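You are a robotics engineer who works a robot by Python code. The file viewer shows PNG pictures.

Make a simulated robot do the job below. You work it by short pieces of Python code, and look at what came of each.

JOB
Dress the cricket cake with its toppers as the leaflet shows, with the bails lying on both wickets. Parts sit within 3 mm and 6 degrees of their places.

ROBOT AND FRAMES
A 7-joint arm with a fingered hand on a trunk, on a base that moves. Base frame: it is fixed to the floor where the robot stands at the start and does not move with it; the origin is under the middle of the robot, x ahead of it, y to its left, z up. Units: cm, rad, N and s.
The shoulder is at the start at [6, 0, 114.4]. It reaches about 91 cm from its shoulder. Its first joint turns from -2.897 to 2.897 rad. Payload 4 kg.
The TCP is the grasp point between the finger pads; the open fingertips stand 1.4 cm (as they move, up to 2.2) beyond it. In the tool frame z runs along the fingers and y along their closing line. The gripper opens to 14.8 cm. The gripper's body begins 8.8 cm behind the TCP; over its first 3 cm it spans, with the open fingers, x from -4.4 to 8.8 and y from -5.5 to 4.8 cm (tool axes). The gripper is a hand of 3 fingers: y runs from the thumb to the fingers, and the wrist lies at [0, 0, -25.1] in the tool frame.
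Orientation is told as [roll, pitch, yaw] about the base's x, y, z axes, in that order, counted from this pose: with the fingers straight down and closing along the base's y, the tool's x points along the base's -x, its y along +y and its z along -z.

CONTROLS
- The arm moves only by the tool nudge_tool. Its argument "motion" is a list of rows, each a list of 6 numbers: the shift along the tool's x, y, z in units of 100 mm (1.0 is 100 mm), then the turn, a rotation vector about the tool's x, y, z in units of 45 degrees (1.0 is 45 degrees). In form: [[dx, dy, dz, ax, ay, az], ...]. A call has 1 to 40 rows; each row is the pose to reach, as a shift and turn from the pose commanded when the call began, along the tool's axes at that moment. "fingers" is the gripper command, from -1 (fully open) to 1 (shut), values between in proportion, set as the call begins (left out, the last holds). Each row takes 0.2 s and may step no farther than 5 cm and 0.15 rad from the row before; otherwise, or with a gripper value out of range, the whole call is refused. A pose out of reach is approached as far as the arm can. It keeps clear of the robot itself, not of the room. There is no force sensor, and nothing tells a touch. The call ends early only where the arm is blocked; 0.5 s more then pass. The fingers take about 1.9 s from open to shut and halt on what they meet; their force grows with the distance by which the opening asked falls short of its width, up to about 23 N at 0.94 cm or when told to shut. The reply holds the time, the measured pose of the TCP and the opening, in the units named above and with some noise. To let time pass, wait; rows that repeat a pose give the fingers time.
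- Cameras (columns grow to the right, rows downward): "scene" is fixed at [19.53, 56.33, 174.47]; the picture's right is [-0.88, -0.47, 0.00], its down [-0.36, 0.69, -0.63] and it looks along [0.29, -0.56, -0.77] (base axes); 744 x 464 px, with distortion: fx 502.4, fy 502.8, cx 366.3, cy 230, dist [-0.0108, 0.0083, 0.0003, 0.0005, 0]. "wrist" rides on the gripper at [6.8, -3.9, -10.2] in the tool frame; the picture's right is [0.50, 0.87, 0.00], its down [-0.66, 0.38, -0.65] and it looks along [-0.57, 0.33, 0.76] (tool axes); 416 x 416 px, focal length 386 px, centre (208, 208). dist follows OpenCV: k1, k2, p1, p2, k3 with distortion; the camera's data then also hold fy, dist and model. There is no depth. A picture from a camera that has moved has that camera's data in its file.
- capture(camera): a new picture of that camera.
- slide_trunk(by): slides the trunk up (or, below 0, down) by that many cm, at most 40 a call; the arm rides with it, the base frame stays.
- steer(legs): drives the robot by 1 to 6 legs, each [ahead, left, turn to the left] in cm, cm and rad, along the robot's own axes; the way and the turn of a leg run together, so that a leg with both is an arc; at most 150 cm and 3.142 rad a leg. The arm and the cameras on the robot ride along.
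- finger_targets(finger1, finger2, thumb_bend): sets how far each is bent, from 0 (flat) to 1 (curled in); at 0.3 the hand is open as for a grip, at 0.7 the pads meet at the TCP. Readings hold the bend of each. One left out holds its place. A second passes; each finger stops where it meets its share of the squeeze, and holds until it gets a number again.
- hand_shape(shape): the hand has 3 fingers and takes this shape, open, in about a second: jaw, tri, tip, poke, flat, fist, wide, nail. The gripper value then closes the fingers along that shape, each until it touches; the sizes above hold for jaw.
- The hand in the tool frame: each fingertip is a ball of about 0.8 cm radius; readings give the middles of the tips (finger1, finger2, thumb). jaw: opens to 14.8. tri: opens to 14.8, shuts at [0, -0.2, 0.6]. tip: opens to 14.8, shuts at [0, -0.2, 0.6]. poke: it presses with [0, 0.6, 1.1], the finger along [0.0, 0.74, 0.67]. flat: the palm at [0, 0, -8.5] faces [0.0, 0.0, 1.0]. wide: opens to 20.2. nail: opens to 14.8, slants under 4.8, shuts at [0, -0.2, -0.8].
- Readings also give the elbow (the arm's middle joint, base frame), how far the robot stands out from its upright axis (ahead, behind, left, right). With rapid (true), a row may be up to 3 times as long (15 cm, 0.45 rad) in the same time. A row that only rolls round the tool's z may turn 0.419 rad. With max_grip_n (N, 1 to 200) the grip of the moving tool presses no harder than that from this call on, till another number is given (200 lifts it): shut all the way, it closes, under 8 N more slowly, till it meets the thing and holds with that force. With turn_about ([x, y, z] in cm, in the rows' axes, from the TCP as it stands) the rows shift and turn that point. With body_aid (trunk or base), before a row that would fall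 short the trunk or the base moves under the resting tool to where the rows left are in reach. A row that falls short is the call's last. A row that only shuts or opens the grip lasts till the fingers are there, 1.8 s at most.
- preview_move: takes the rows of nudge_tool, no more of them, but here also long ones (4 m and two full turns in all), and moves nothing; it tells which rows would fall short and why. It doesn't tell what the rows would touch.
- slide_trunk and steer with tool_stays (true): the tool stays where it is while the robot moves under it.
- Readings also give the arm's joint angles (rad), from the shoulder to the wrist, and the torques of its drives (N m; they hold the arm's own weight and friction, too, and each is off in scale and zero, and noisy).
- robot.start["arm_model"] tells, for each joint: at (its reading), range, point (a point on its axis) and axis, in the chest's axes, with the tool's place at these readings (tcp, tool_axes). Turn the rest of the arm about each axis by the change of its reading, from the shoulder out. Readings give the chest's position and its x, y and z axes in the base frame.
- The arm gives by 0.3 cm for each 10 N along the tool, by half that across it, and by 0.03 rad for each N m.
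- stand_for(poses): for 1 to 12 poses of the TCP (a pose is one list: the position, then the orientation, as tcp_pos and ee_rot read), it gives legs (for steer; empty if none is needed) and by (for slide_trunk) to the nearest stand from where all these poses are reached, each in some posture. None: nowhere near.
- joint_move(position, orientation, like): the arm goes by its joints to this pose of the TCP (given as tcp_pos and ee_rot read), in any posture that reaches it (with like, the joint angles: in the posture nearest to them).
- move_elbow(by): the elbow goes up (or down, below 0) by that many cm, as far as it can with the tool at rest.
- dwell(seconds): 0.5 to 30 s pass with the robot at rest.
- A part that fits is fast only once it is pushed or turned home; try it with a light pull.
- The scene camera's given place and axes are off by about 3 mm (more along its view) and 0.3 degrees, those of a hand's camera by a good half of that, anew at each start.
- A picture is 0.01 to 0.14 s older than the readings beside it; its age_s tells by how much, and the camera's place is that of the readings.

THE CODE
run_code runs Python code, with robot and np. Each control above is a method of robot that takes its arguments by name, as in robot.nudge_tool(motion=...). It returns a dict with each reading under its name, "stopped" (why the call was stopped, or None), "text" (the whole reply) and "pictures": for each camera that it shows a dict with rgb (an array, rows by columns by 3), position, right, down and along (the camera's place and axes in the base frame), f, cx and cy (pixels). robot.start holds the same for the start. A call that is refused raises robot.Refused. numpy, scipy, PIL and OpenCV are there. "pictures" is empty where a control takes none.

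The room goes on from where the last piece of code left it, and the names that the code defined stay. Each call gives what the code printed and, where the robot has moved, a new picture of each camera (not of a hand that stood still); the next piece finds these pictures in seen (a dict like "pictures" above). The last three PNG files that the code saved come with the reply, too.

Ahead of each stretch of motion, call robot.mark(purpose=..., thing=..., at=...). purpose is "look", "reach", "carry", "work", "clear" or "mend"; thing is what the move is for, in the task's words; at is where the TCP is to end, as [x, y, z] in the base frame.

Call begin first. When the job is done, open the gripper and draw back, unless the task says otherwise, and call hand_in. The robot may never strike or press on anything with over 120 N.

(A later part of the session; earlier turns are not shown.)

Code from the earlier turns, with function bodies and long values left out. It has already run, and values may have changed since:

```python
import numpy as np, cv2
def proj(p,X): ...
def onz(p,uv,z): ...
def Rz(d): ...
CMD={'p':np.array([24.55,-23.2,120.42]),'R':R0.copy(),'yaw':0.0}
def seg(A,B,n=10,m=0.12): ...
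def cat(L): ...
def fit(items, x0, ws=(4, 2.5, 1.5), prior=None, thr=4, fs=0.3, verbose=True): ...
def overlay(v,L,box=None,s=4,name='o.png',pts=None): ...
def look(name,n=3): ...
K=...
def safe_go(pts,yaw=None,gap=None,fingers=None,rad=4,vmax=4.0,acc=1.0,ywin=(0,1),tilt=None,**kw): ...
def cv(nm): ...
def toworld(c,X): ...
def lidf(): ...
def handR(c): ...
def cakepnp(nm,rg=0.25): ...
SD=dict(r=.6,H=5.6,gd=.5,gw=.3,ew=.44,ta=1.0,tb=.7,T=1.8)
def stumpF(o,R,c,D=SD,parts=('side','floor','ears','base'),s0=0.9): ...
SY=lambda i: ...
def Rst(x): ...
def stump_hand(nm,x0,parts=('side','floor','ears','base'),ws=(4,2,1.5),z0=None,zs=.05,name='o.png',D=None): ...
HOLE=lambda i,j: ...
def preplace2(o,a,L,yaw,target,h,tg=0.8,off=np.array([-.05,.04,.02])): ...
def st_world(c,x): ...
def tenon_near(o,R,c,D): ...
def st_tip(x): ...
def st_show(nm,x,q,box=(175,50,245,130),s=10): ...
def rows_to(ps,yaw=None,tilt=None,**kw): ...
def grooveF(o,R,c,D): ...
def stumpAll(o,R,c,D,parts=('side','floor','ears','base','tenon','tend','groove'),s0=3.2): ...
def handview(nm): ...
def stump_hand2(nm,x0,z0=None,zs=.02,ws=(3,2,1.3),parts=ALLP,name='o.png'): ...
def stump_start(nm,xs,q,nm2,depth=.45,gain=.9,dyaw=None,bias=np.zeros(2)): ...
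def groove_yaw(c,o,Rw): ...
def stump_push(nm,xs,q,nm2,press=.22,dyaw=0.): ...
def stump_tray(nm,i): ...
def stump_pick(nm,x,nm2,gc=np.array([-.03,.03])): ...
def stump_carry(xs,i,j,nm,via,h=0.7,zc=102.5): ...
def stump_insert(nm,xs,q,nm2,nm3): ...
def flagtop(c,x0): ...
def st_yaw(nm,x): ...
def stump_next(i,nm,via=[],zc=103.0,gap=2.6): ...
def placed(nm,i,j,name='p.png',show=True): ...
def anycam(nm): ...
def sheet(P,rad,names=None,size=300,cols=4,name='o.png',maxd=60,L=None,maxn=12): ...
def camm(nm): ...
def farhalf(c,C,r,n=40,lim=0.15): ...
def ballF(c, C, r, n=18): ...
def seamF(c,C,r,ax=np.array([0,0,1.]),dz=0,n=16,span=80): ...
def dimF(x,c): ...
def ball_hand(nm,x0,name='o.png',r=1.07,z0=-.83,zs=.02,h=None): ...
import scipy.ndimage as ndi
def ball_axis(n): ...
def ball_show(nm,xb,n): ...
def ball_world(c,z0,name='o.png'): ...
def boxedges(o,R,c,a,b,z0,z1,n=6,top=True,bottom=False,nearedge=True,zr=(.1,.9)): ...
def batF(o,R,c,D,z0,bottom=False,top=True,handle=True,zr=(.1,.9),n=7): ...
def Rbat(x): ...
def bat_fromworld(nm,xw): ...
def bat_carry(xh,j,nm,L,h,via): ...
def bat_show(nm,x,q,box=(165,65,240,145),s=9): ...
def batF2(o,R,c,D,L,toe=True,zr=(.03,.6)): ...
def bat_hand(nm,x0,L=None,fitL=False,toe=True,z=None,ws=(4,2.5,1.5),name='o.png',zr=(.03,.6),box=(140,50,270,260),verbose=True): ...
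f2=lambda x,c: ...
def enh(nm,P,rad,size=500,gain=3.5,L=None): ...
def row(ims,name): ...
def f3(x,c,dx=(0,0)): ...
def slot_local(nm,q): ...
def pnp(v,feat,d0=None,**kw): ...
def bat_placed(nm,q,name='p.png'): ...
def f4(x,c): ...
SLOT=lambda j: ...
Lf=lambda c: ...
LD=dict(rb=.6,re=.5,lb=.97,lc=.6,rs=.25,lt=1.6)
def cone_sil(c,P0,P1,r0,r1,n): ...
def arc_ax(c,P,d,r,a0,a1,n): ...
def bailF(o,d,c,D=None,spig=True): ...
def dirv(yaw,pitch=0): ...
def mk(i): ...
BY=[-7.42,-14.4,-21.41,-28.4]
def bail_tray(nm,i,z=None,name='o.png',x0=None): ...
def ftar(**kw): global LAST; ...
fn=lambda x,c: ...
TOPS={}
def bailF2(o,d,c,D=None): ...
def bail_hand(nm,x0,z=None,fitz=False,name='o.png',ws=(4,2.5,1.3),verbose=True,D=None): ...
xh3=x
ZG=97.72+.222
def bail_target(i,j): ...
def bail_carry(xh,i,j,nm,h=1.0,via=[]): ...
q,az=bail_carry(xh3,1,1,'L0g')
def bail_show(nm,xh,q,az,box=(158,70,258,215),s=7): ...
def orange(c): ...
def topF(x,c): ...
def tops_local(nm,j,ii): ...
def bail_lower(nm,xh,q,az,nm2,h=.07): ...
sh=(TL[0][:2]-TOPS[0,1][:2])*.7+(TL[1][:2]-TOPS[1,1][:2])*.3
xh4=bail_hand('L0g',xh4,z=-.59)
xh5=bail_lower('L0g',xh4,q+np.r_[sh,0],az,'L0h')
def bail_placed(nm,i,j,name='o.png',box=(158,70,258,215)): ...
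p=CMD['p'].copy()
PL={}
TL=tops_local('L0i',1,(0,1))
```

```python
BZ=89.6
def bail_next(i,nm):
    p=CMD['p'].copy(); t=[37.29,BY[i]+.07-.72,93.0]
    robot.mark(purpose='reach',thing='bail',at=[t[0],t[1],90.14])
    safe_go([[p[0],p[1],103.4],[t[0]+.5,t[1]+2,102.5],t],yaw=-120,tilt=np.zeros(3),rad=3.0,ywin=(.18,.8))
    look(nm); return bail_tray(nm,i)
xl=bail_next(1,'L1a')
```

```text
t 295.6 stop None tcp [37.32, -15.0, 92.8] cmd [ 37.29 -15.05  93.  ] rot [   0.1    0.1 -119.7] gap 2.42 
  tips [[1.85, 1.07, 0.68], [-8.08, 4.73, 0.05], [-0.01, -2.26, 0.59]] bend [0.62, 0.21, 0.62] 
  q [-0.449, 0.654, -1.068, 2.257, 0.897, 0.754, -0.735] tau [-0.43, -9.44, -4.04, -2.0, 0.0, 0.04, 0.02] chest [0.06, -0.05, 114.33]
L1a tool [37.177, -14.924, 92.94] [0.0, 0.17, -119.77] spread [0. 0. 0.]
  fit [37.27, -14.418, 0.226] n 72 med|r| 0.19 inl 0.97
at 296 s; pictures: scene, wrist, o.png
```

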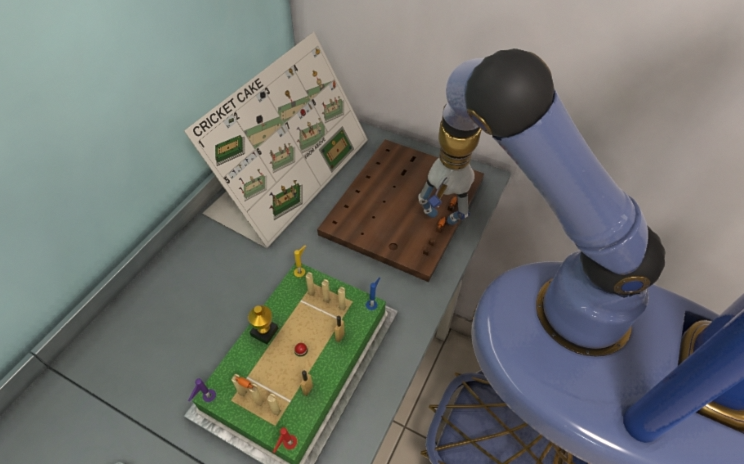

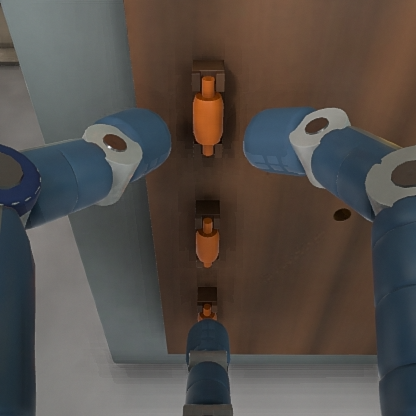

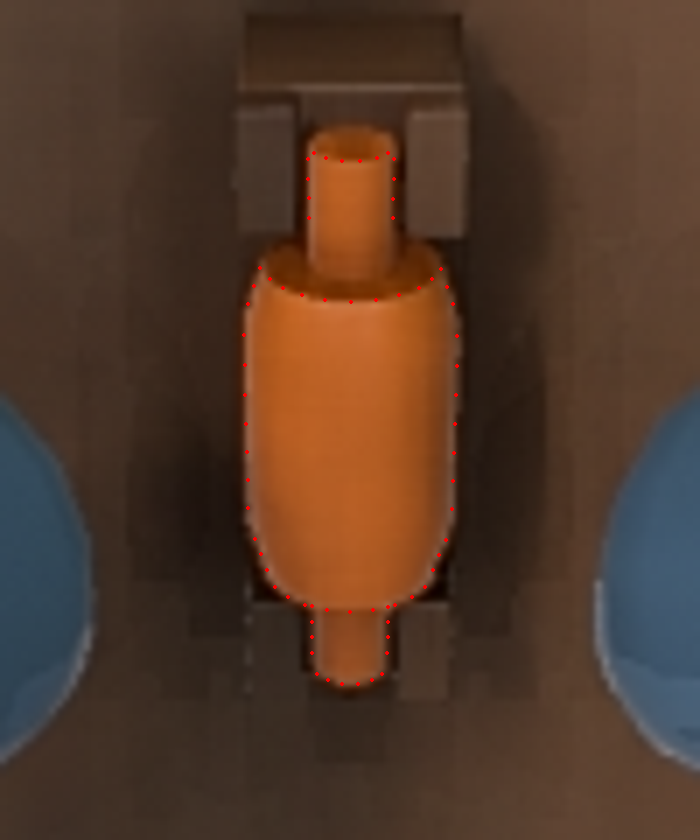

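```python
def bail_pick(xl,pre):
    t=[xl[0],xl[1]-.75,90.17]
    robot.mark(purpose='reach',thing='bail',at=[float(v) for v in t])
    safe_go([t]); look(pre+'c',n=2)
    x=bail_hand(pre+'c',np.r_[-.75*dirv(30)[:2],-.55,0,0],fitz=True,name='q.png')
    ax,lat=x[:2]@dirv(30)[:2],x[:2]@dirv(120)[:2]
    assert abs(ax+.75)<.2 and abs(lat)<.15 and abs(x[2]+.53)<.17, 'not centred'
    ftar(finger1=.675,thumb_bend=.675); look(pre+'d',n=2); x=bail_hand(pre+'d',x,fitz=True,name='p.png')
    robot.mark(purpose='carry',thing='bail',at=[48.7,26.7,103.2])
    p=CMD['p'].copy(); rows_to([p+[0,0,.3],p+[0,0,.8]]); look(pre+'e')
    best=None
    for y0 in (0,-5,5):
        xx=bail_hand(pre+'e',np.r_[x[:3],y0,0],fitz=True,verbose=False); cc,f,t_,n,ok=fit.D[0]
        e=((proj(cc,bailF2(xx[:3],dirv(30+xx[3],xx[4]),cc)[0])-t_)*n).sum(1)[ok]; s=np.log1p((e/.3)**2).mean()
        if best is None or s<best[0]: best=(s,xx)
    return bail_hand(pre+'e',best[1],fitz=True)
xh=bail_pick(xl,'L1')
```

```text
t 296.9 stop None tcp [37.15, -15.18, 90.2] cmd [ 37.27 -15.17  90.17] rot [   0.2    0.1 -119.7] gap 2.42 
  tips [[1.85, 1.07, 0.68], [-8.08, 4.73, 0.05], [-0.01, -2.26, 0.59]] bend [0.62, 0.21, 0.62] 
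  q [-0.382, 0.712, -0.986, 2.262, 0.998, 0.707, -0.815] tau [-0.11, -9.94, -4.28, -1.55, -0.07, 0.04, 0.12] chest [0.06, -0.06, 114.27]
L1c tool [37.242, -15.152, 90.174] [0.04, 0.07, -119.86] spread [0. 0. 0.]
  bail in hand [-0.656, -0.428, -0.585, -0.113, 0.199] axial -0.782 lateral -0.042 n 83 cost 0.399
t 298.1 stop None tcp [37.13, -15.18, 90.21] cmd [ 37.27 -15.17  90.17] rot [   0.2    0.1 -119.7] gap 1.02 
  tips [[1.23, 0.83, 0.7], [-8.08, 4.73, 0.05], [-0.04, -1.47, 0.53]] bend [0.66, 0.21, 0.67] 
  q [-0.384, 0.712, -0.986, 2.262, 0.998, 0.707, -0.815] tau [-0.09, -9.69, -4.0, -2.02, 0.12, 0.04, 0.05] chest [0.05, -0.05, 114.27]
L1d tool [37.224, -15.154, 90.185] [0.06, 0.07, -119.86] spread [0. 0. 0.]
  bail in hand [-0.62, -0.336, -0.557, -0.176, 0.035] axial -0.705 lateral 0.019 n 83 cost 0.507
t 299.1 stop None tcp [37.14, -15.23, 90.85] cmd [ 37.27 -15.17  90.97] rot [   0.2    0.1 -119.7] gap 0.9 
  tips [[1.2, 0.64, 0.55], [-8.08, 4.73, 0.05], [0.0, -1.44, 0.66]] bend [0.67, 0.21, 0.68] 
  q [-0.401, 0.693, -1.014, 2.262, 0.967, 0.721, -0.794] tau [-0.1, -9.53, -3.83, -1.93, -0.05, 0.14, 0.1] chest [0.05, -0.06, 114.27]
L1e tool [37.18, -15.107, 91.01] [0.13, 0.16, -119.8] spread [0. 0. 0.]
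  bail in hand [-0.574, -0.32, -0.61, -1.446, 0.813] axial -0.657 lateral 0.01 n 82 cost 0.458
at 299 s; pictures: scene, wrist, q.png, p.png, o.png
```

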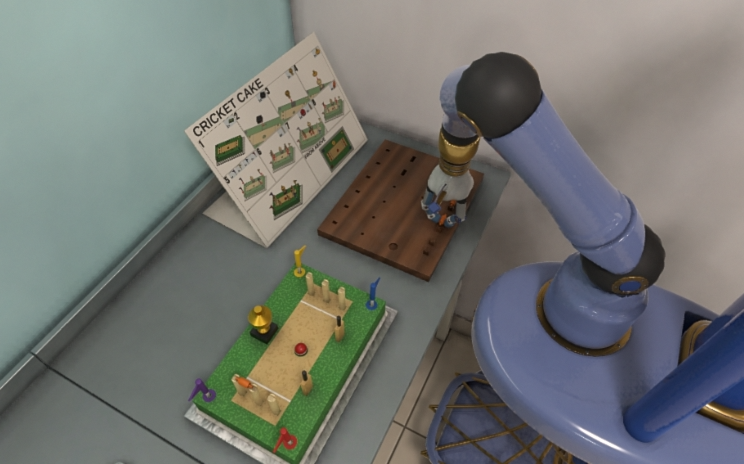

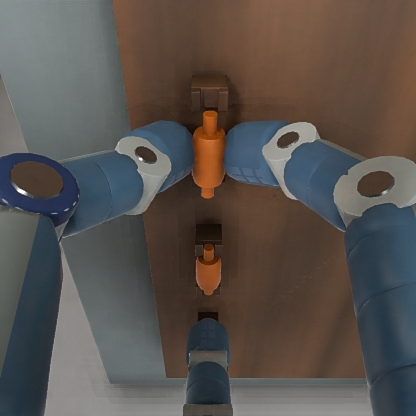

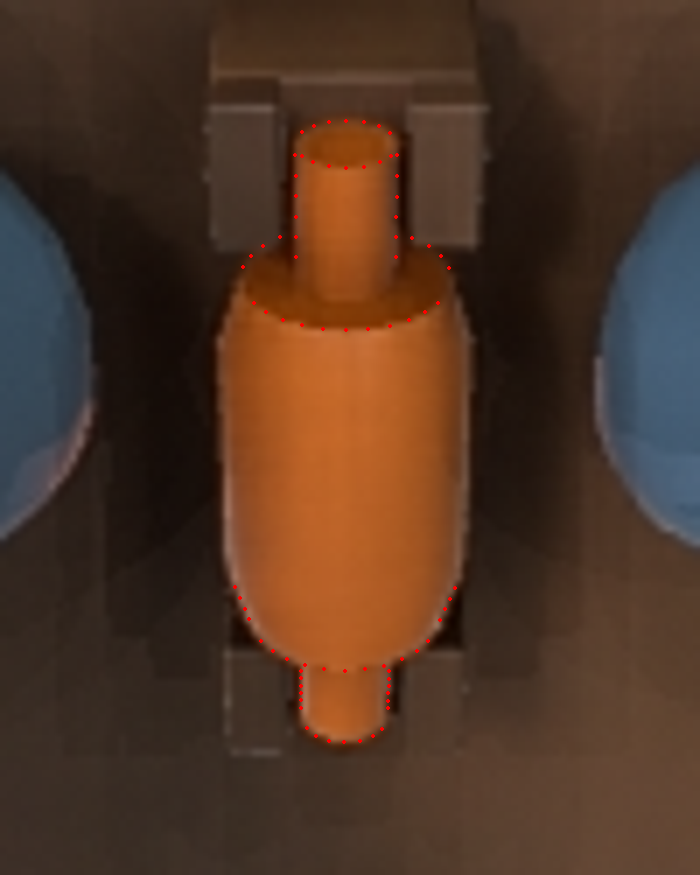

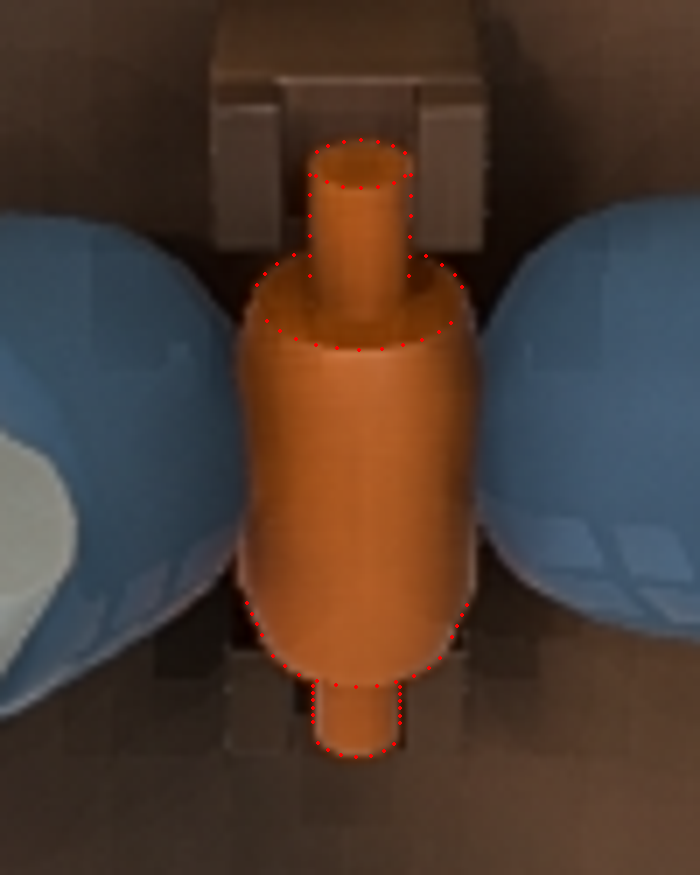

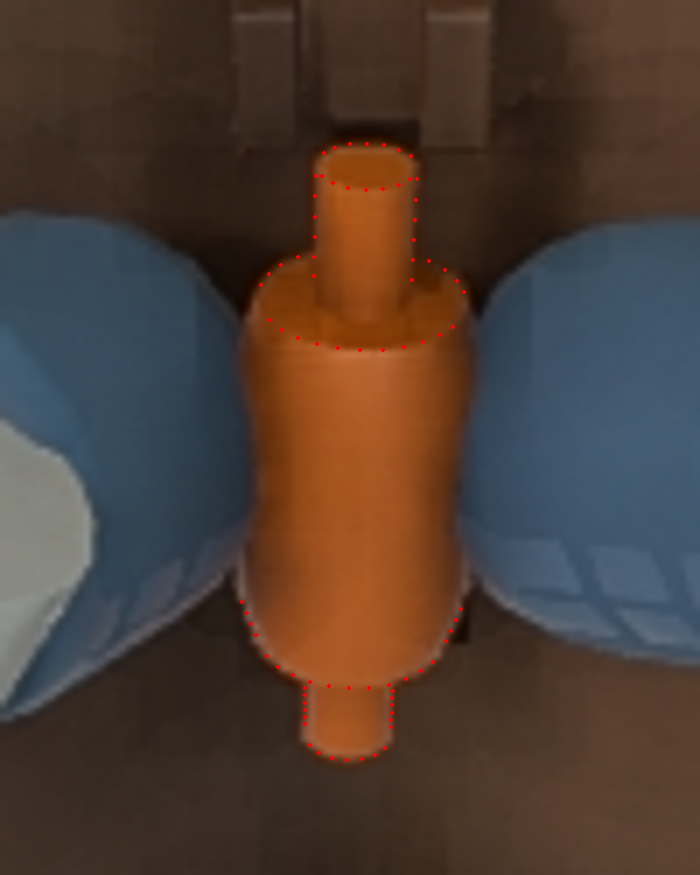

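```python
TOPS[0,1][:2]+=[.03,.055]; TOPS[1,1][:2]+=[.02,.02]
def bail_hover(xh,i,j,nm):
    q,az=bail_carry(xh,i,j,nm); x=bail_hand(nm,xh,fitz=True); x=bail_hand(nm,x,z=(x[2]+xh[2])/2)
    TL=tops_local(nm,j,(0,i)); near=min(0,i); far=max(0,i)
    sh=(TL[near][:2]-TOPS[near,j][:2])*.65+(TL[far][:2]-TOPS[far,j][:2])*.35; print('  shift',np.round(sh,3))
    overlay(tops_local.c,[topF(TL[0],tops_local.c),topF(TL[i],tops_local.c)],(158,70,258,215),6,'q.png')
    bail_show(nm,x,q+np.r_[sh,0],az); return x,q,az,sh
xh4,q,az,sh=bail_hover(xh,-1,1,'L1g')
```

```text
t 304.6 stop None tcp [47.72, 37.6, 99.47] cmd [47.66 37.64 99.51] rot [ -0.1   0.  -26.6] gap 0.89 
  tips [[1.03, 0.63, 0.56], [-8.08, 4.73, 0.05], [0.0, -1.44, 0.66]] bend [0.67, 0.21, 0.68] 
  q [-1.185, 0.901, -0.812, 1.295, 0.653, 1.215, -0.761] tau [-0.21, -15.21, -4.43, -3.39, -0.01, 0.03, 0.03] chest [-0.05, 0.02, 114.36]
L1g tool [47.601, 37.667, 99.511] [-0.02, 0.15, -26.63] spread [0. 0. 0.]
  pnp [-0.049, -0.024, 0.13, -0.113, 0.057, 0.065] n 101 med 0.13 inl 0.93
  tool [47.55 37.64 99.64] minus cmd [-0.11  0.01  0.13]
  bail in hand [-0.502, -0.284, -0.68, -1.828, 1.031] axial -0.577 lateral 0.005 n 82 cost 0.573
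  bail in hand [-0.522, -0.296, -0.645, -1.84, 0.767] axial -0.6 lateral 0.004 n 82 cost 0.586
  stump 0 shift [-0.03  0.   -0.  ] n 9
  stump -1 shift [ 0.06  0.07 -0.13] n 39
  shift [0.03 0.05]
  bail - place [-0.02 -0.1   1.06] yaw -0.17 pitch 0.56
at 305 s; pictures: scene, wrist, o.png, q.png, p.png
```

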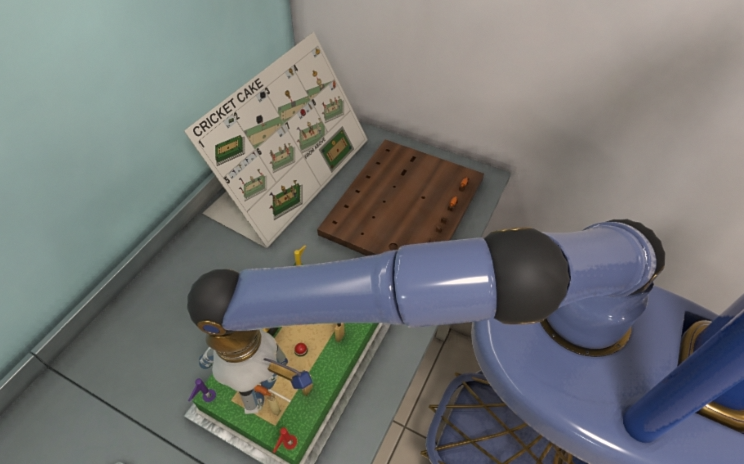

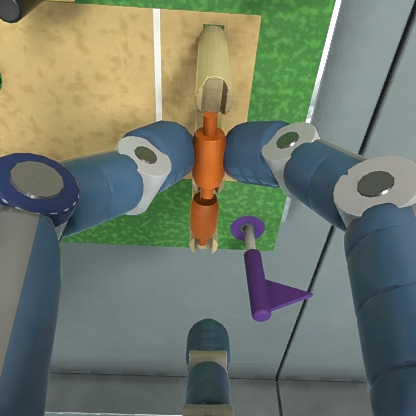

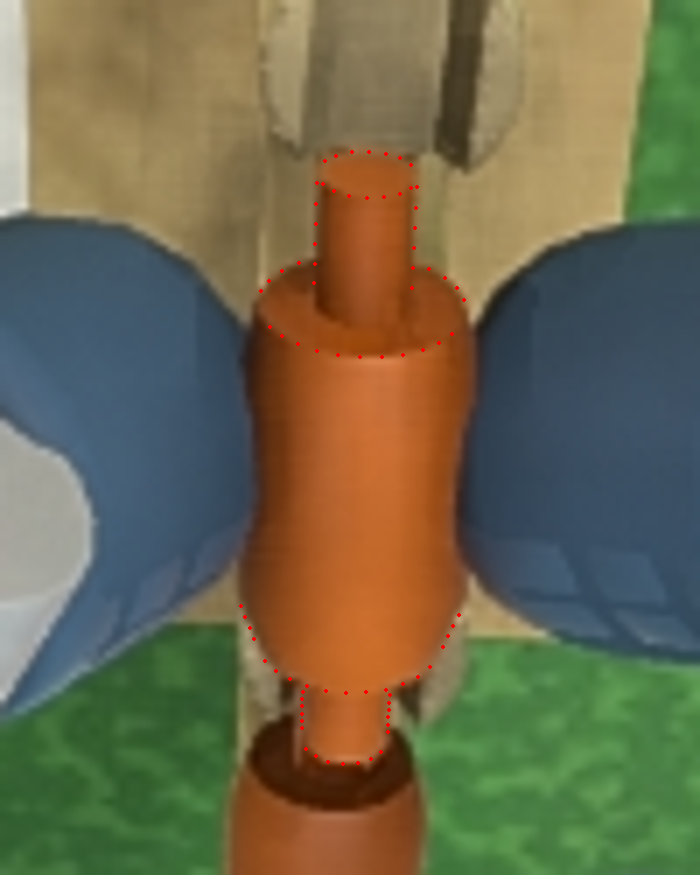

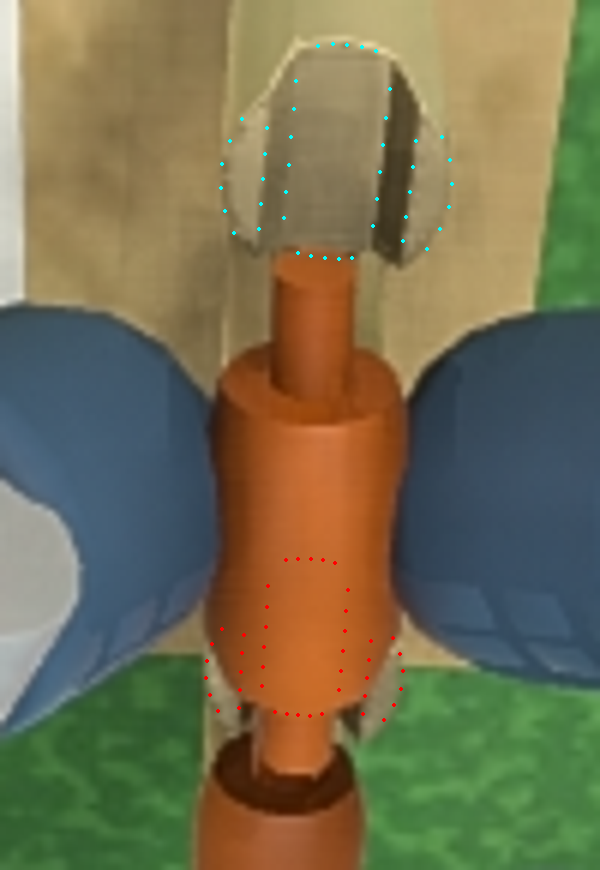

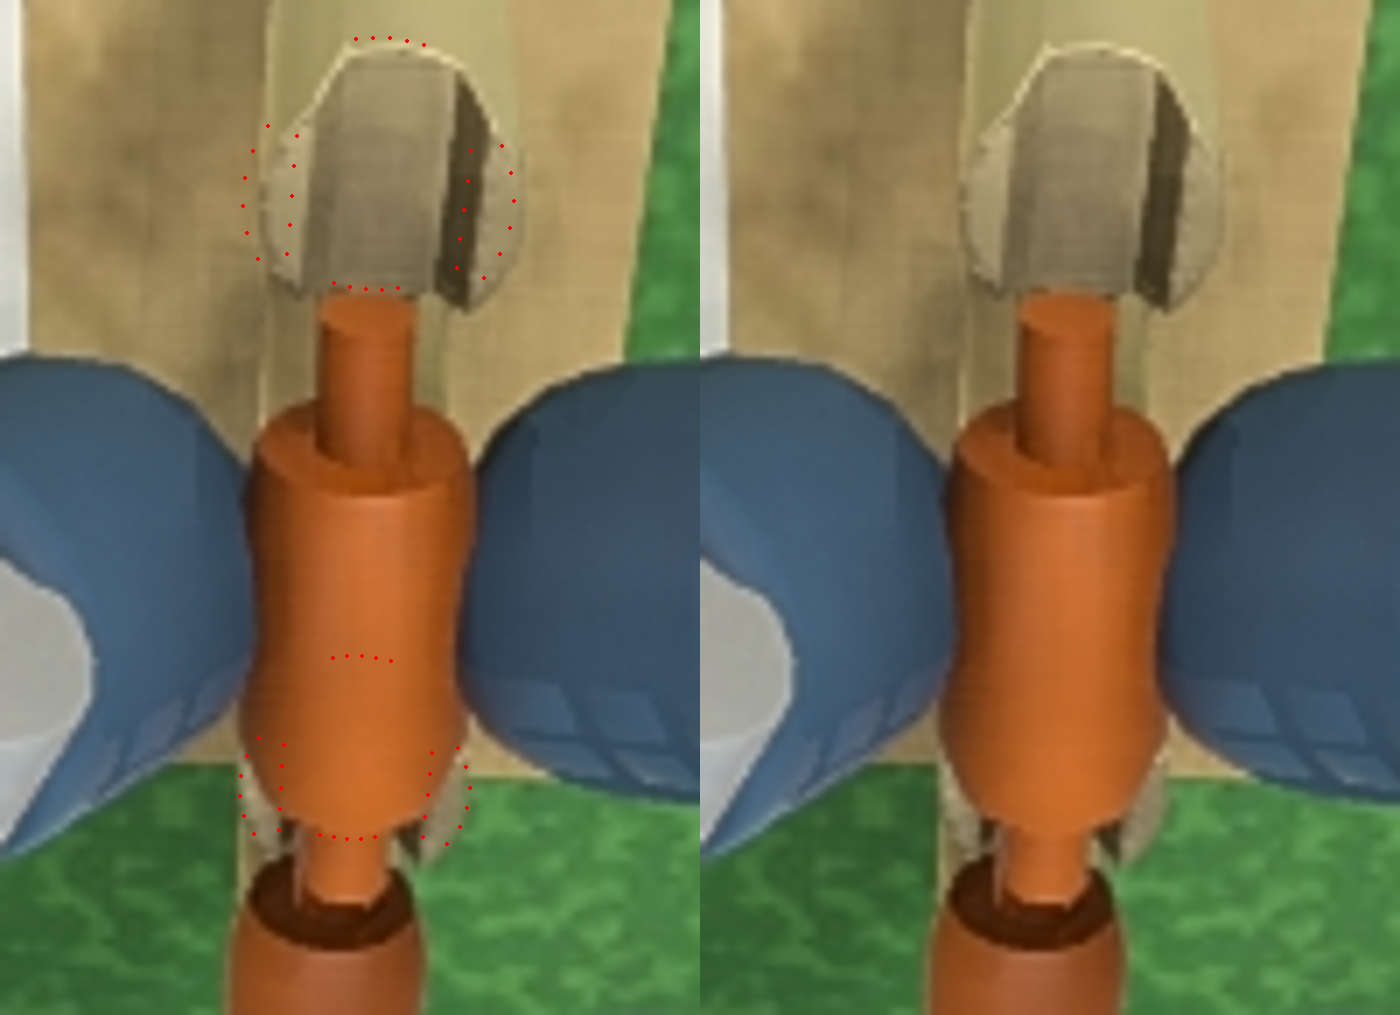

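```python
TOPS[-1,1][:2]+=[.03,.07]; q,az=bail_target(-1,1)
xh5=bail_lower('L1g',xh4,q+[-.015,0,0],az,'L1h'); bail_show('L1h',xh5,q,az); TL=tops_local('L1h',1,(0,-1))
```

```text
bail - place [ 0.01 -0.09  1.06] yaw 1.0 pitch 0.56
t 305.6 stop None tcp [47.7, 37.66, 98.59] cmd [47.65 37.72 98.53] rot [ -0.1   0.  -26.6] gap 0.87 
  tips [[1.03, 0.63, 0.56], [-8.08, 4.73, 0.05], [0.0, -1.44, 0.66]] bend [0.67, 0.21, 0.68] 
  q [-1.183, 0.913, -0.801, 1.302, 0.658, 1.194, -0.764] tau [0.27, -14.67, -4.09, -3.19, 0.0, 0.13, 0.05] chest [-0.05, 0.02, 114.36]
L1h tool [47.683, 37.644, 98.459] [-0.08, 0.04, -26.6] spread [0. 0. 0.]
  pnp [-0.113, 0.07, 0.162, -0.037, 0.01, 0.004] n 103 med 0.11 inl 0.91
  tool [47.57 37.71 98.62] minus cmd [-0.08 -0.01  0.1 ]
  bail in hand [-0.494, -0.277, -0.657, -1.649, 0.458] axial -0.566 lateral 0.007 n 81 cost 0.407
  bail - place [ 0.05 -0.01  0.02] yaw 1.16 pitch 0.37
  stump 0 shift [0.02 0.01 0.07] n 23
  stump -1 shift [0.03 0.02 0.37] n 37
at 306 s; pictures: scene, wrist, o.png, p.png
```

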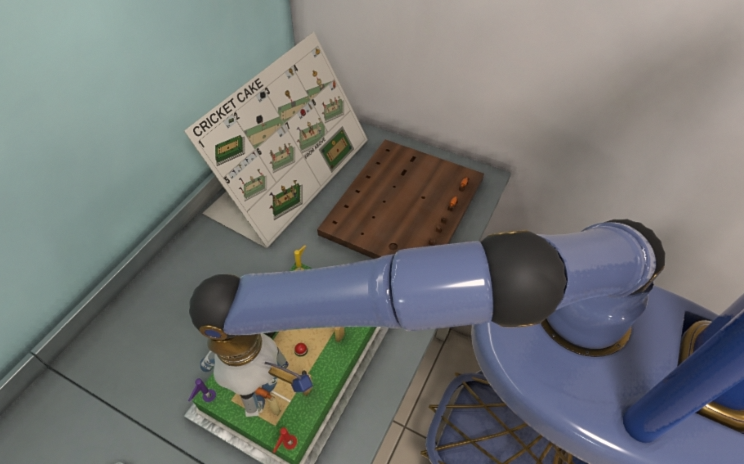

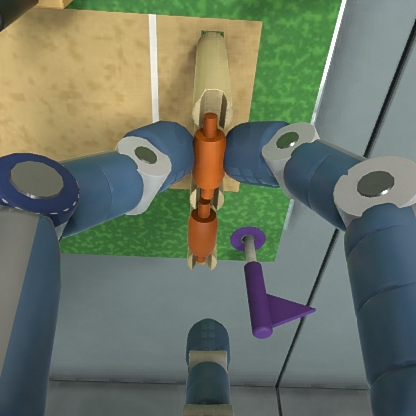

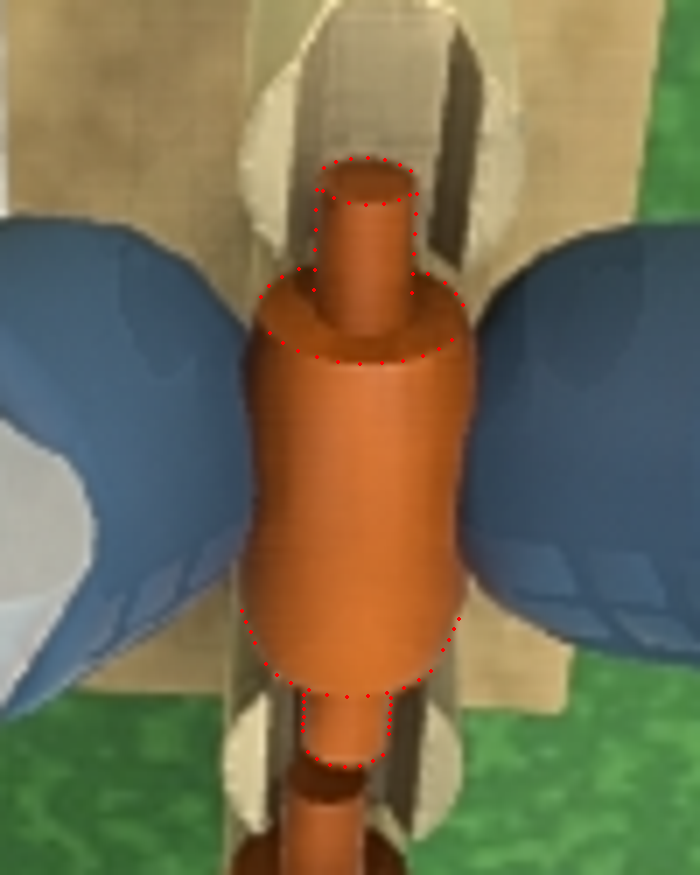

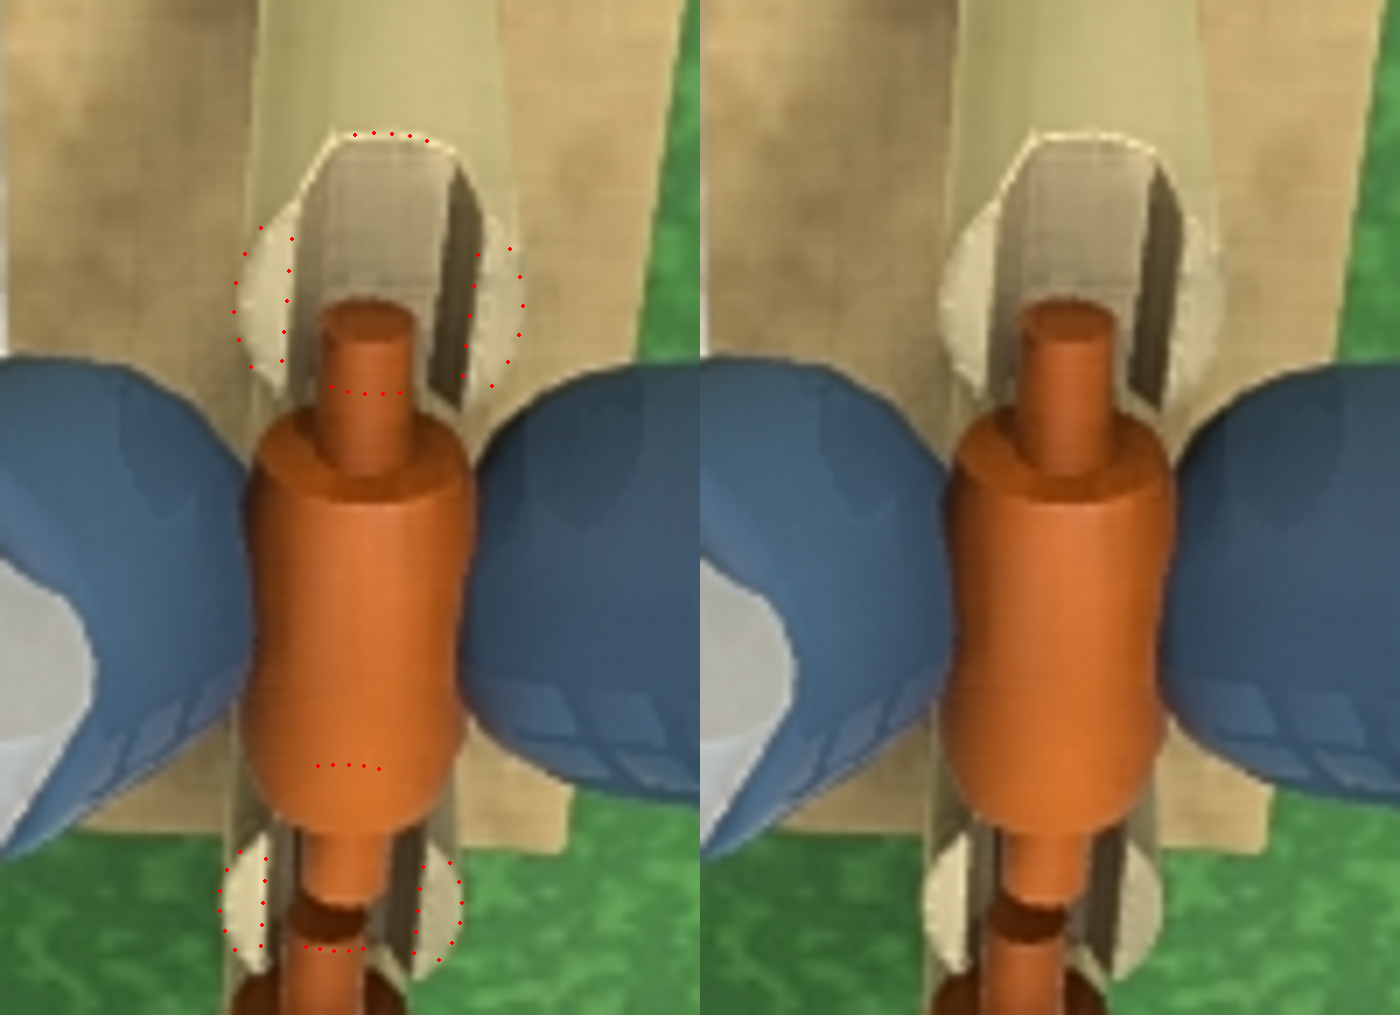

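```python
p=CMD['p'].copy(); robot.mark(purpose='clear',thing='bail',at=[float(p[0]),float(p[1]),103.4])
r=ftar(finger1=.62,thumb_bend=.62); look('L1i'); PL[-1,1]=bail_placed('L1i',-1,1,box=(158,70,258,280)); PL[1,1]=bail_placed('L1i',1,1,name='p.png',box=(158,180,258,280))
```

```text
t 306.8 stop None tcp [47.51, 37.63, 98.51] cmd [47.65 37.72 98.53] rot [ -0.1   0.  -26.6] gap 2.24 
  tips [[1.82, 0.97, 0.56], [-8.08, 4.73, 0.05], [0.0, -2.36, 0.64]] bend [0.63, 0.21, 0.62] 
  q [-1.185, 0.911, -0.801, 1.307, 0.658, 1.19, -0.764] tau [0.06, -15.21, -4.44, -3.4, 0.0, 0.11, 0.05] chest [-0.04, 0.02, 114.36]
L1i tool [47.526, 37.753, 98.504] [-0.07, 0.09, -26.64] spread [0. 0. 0.]
  pnp [-0.041, -0.082, 0.085, -0.021, 0.001, 0.038] n 117 med 0.13 inl 0.94
  tool [47.48 37.67 98.59] minus cmd [-0.17 -0.05  0.06]
  fit [46.961, 37.601, 97.978, 1.21, 0.207] n 96 med|r| 0.13 inl 0.94
  bail - place [ 0.01 -0.1   0.04] yaw 1.1 pitch 0.2
  pnp [-0.041, -0.082, 0.085, -0.021, 0.001, 0.038] n 117 med 0.13 inl 0.94
  tool [47.48 37.67 98.59] minus cmd [-0.17 -0.05  0.06]
  fit [50.46, 37.623, 97.952, -0.147, 0.257] n 95 med|r| 0.18 inl 0.84
  bail - place [ 0.06 -0.09  0.01] yaw -0.3 pitch 0.3
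at 307 s; pictures: scene, wrist, o.png, p.png
```

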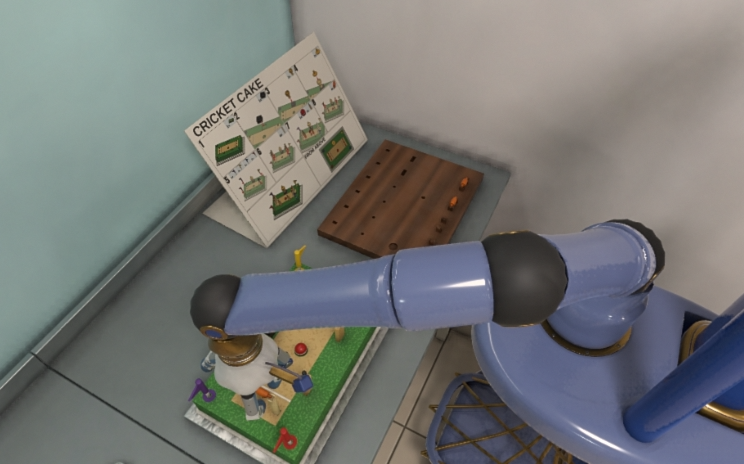

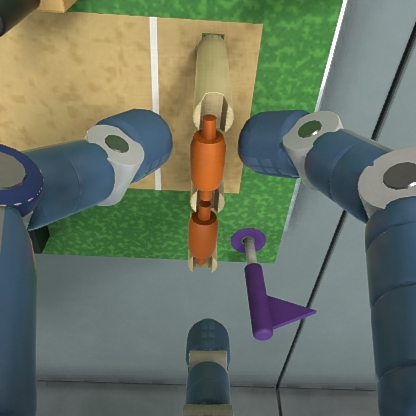

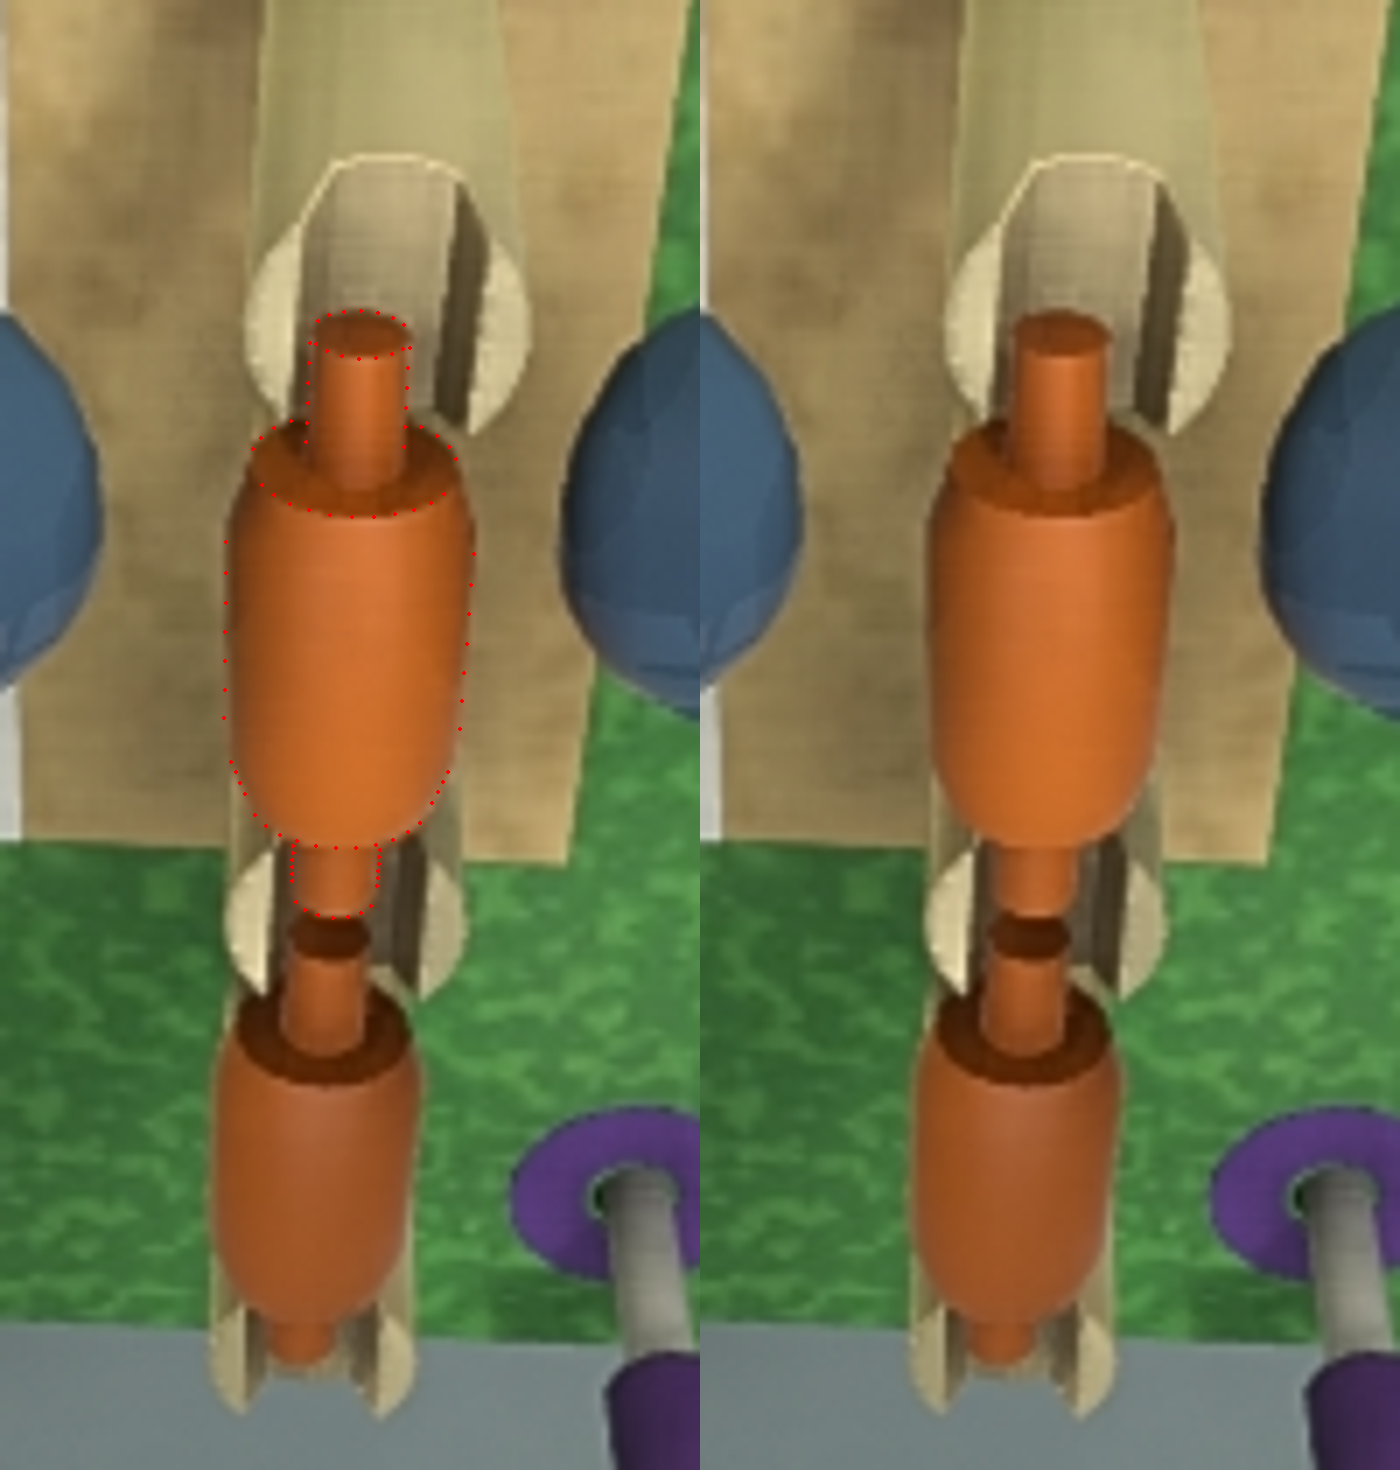

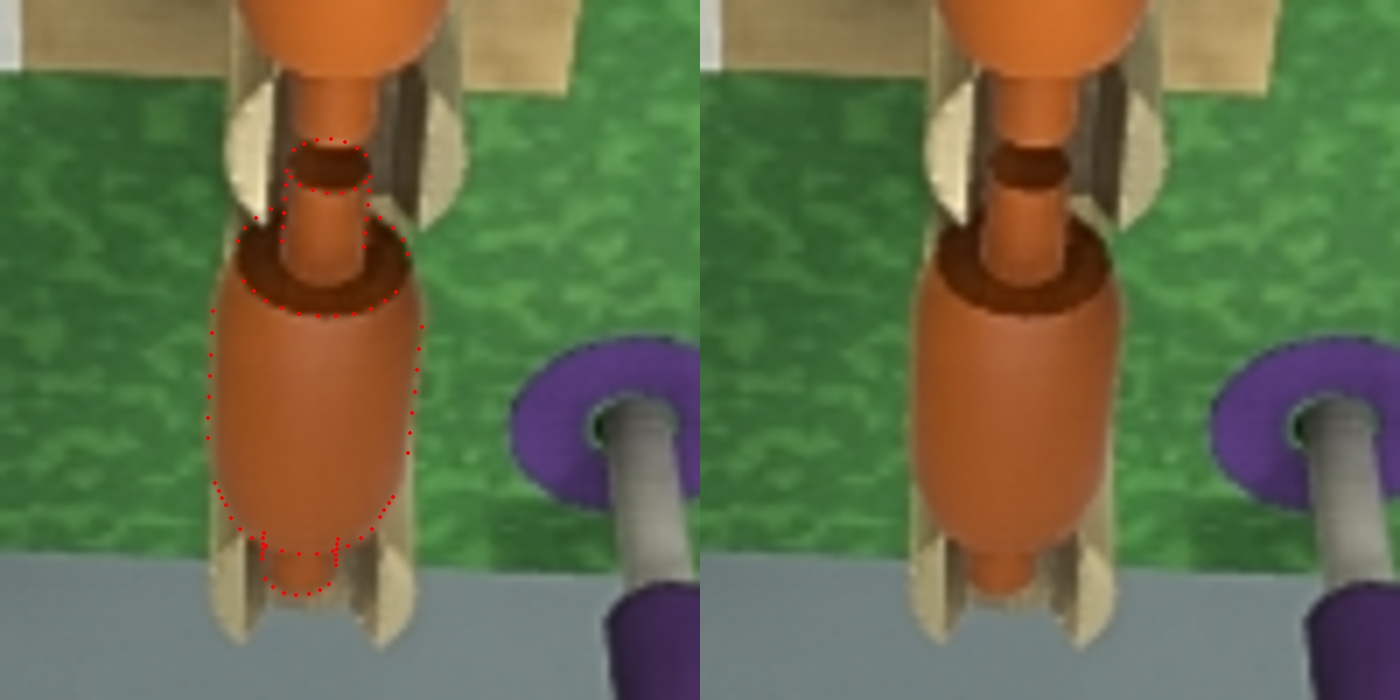

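```python
xl=bail_next(2,'L2a')
```

```text
t 312.3 stop None tcp [37.3, -21.96, 93.03] cmd [ 37.29 -22.06  93.  ] rot [  -0.1    0.  -120. ] gap 2.46 
  tips [[2.04, 1.1, 0.58], [-8.08, 4.73, 0.05], [0.0, -2.36, 0.64]] bend [0.62, 0.21, 0.62] 
  q [-0.223, 0.723, -1.04, 2.126, 0.892, 0.826, -0.859] tau [-0.43, -10.54, -4.71, -1.93, -0.09, 0.06, 0.07] chest [-0.02, -0.05, 114.28]
L2a tool [37.217, -21.913, 93.099] [-0.07, 0.14, -120.03] spread [0. 0. 0.]
  fit [37.261, -21.444, -0.15] n 72 med|r| 0.13 inl 0.97
at 312 s; pictures: scene, wrist, o.png
```

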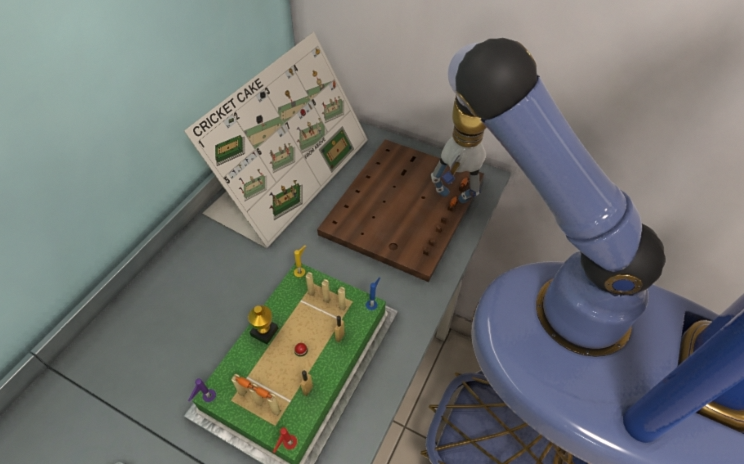

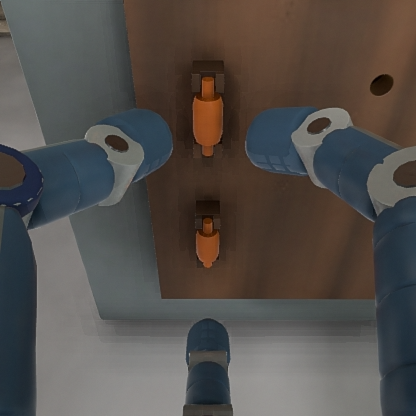

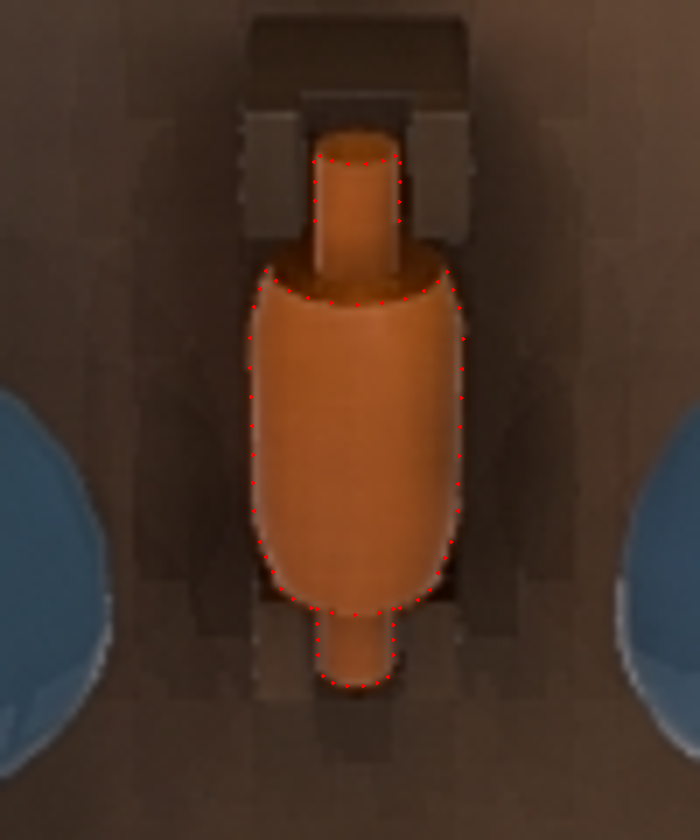

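```python
c=camm('L2a'); print([np.round(onz(c,[140,320],z),1) for z in (85.5,86,86.5)], np.round(onz(c,[240,299],88.2),1))
xh=bail_pick(xl,'L2')
```

```text
[array([ 31.8, -41.5,  85.5]), array([ 31.9, -40.8,  86. ]), array([ 32.1, -40. ,  86.5])] [ 39.3 -35.   88.2]
t 313.3 stop None tcp [37.2, -22.08, 90.21] cmd [ 37.26 -22.19  90.17] rot [  -0.1    0.  -120. ] gap 2.46 
  tips [[2.04, 1.1, 0.58], [-8.08, 4.73, 0.05], [0.0, -2.36, 0.64]] bend [0.62, 0.21, 0.62] 
  q [-0.161, 0.768, -0.958, 2.131, 0.962, 0.77, -0.915] tau [-0.07, -11.12, -4.41, -1.73, -0.01, -0.01, -0.01] chest [-0.01, -0.07, 114.28]
L2c tool [37.153, -22.009, 90.162] [-0.23, 0.2, -119.99] spread [0. 0. 0.]
  bail in hand [-0.713, -0.375, -0.582, 0.077, -0.12] axial -0.805 lateral 0.032 n 82 cost 0.4
t 314.6 stop None tcp [37.2, -22.07, 90.24] cmd [ 37.26 -22.19  90.17] rot [  -0.1    0.  -120. ] gap 1.04 
  tips [[1.24, 0.8, 0.59], [-8.08, 4.73, 0.05], [-0.02, -1.29, 0.55]] bend [0.66, 0.21, 0.67] 
  q [-0.161, 0.768, -0.958, 2.131, 0.962, 0.768, -0.915] tau [-0.19, -10.56, -4.38, -2.06, -0.07, 0.1, 0.08] chest [-0.01, -0.06, 114.28]
L2d tool [37.15, -22.005, 90.186] [-0.18, 0.18, -119.99] spread [0. 0. 0.]
  bail in hand [-0.633, -0.325, -0.596, -1.727, 0.118] axial -0.711 lateral 0.035 n 82 cost 0.341
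t 315.4 stop None tcp [37.25, -22.27, 90.93] cmd [ 37.26 -22.19  90.97] rot [  -0.1    0.  -120. ] gap 0.88 
  tips [[1.33, 0.69, 0.68], [-8.08, 4.73, 0.05], [-0.03, -1.32, 0.53]] bend [0.66, 0.21, 0.66] 
  q [-0.176, 0.752, -0.977, 2.131, 0.937, 0.782, -0.897] tau [-0.15, -10.44, -4.25, -2.28, -0.07, 0.17, 0.09] chest [-0.02, -0.06, 114.28]
L2e tool [37.249, -22.125, 90.983] [-0.04, 0.21, -119.95] spread [0. 0. 0.]
  bail in hand [-0.625, -0.306, -0.509, -0.013, 0.039] axial -0.695 lateral 0.048 n 81 cost 0.367
at 315 s; pictures: scene, wrist, q.png, p.png, o.png
```

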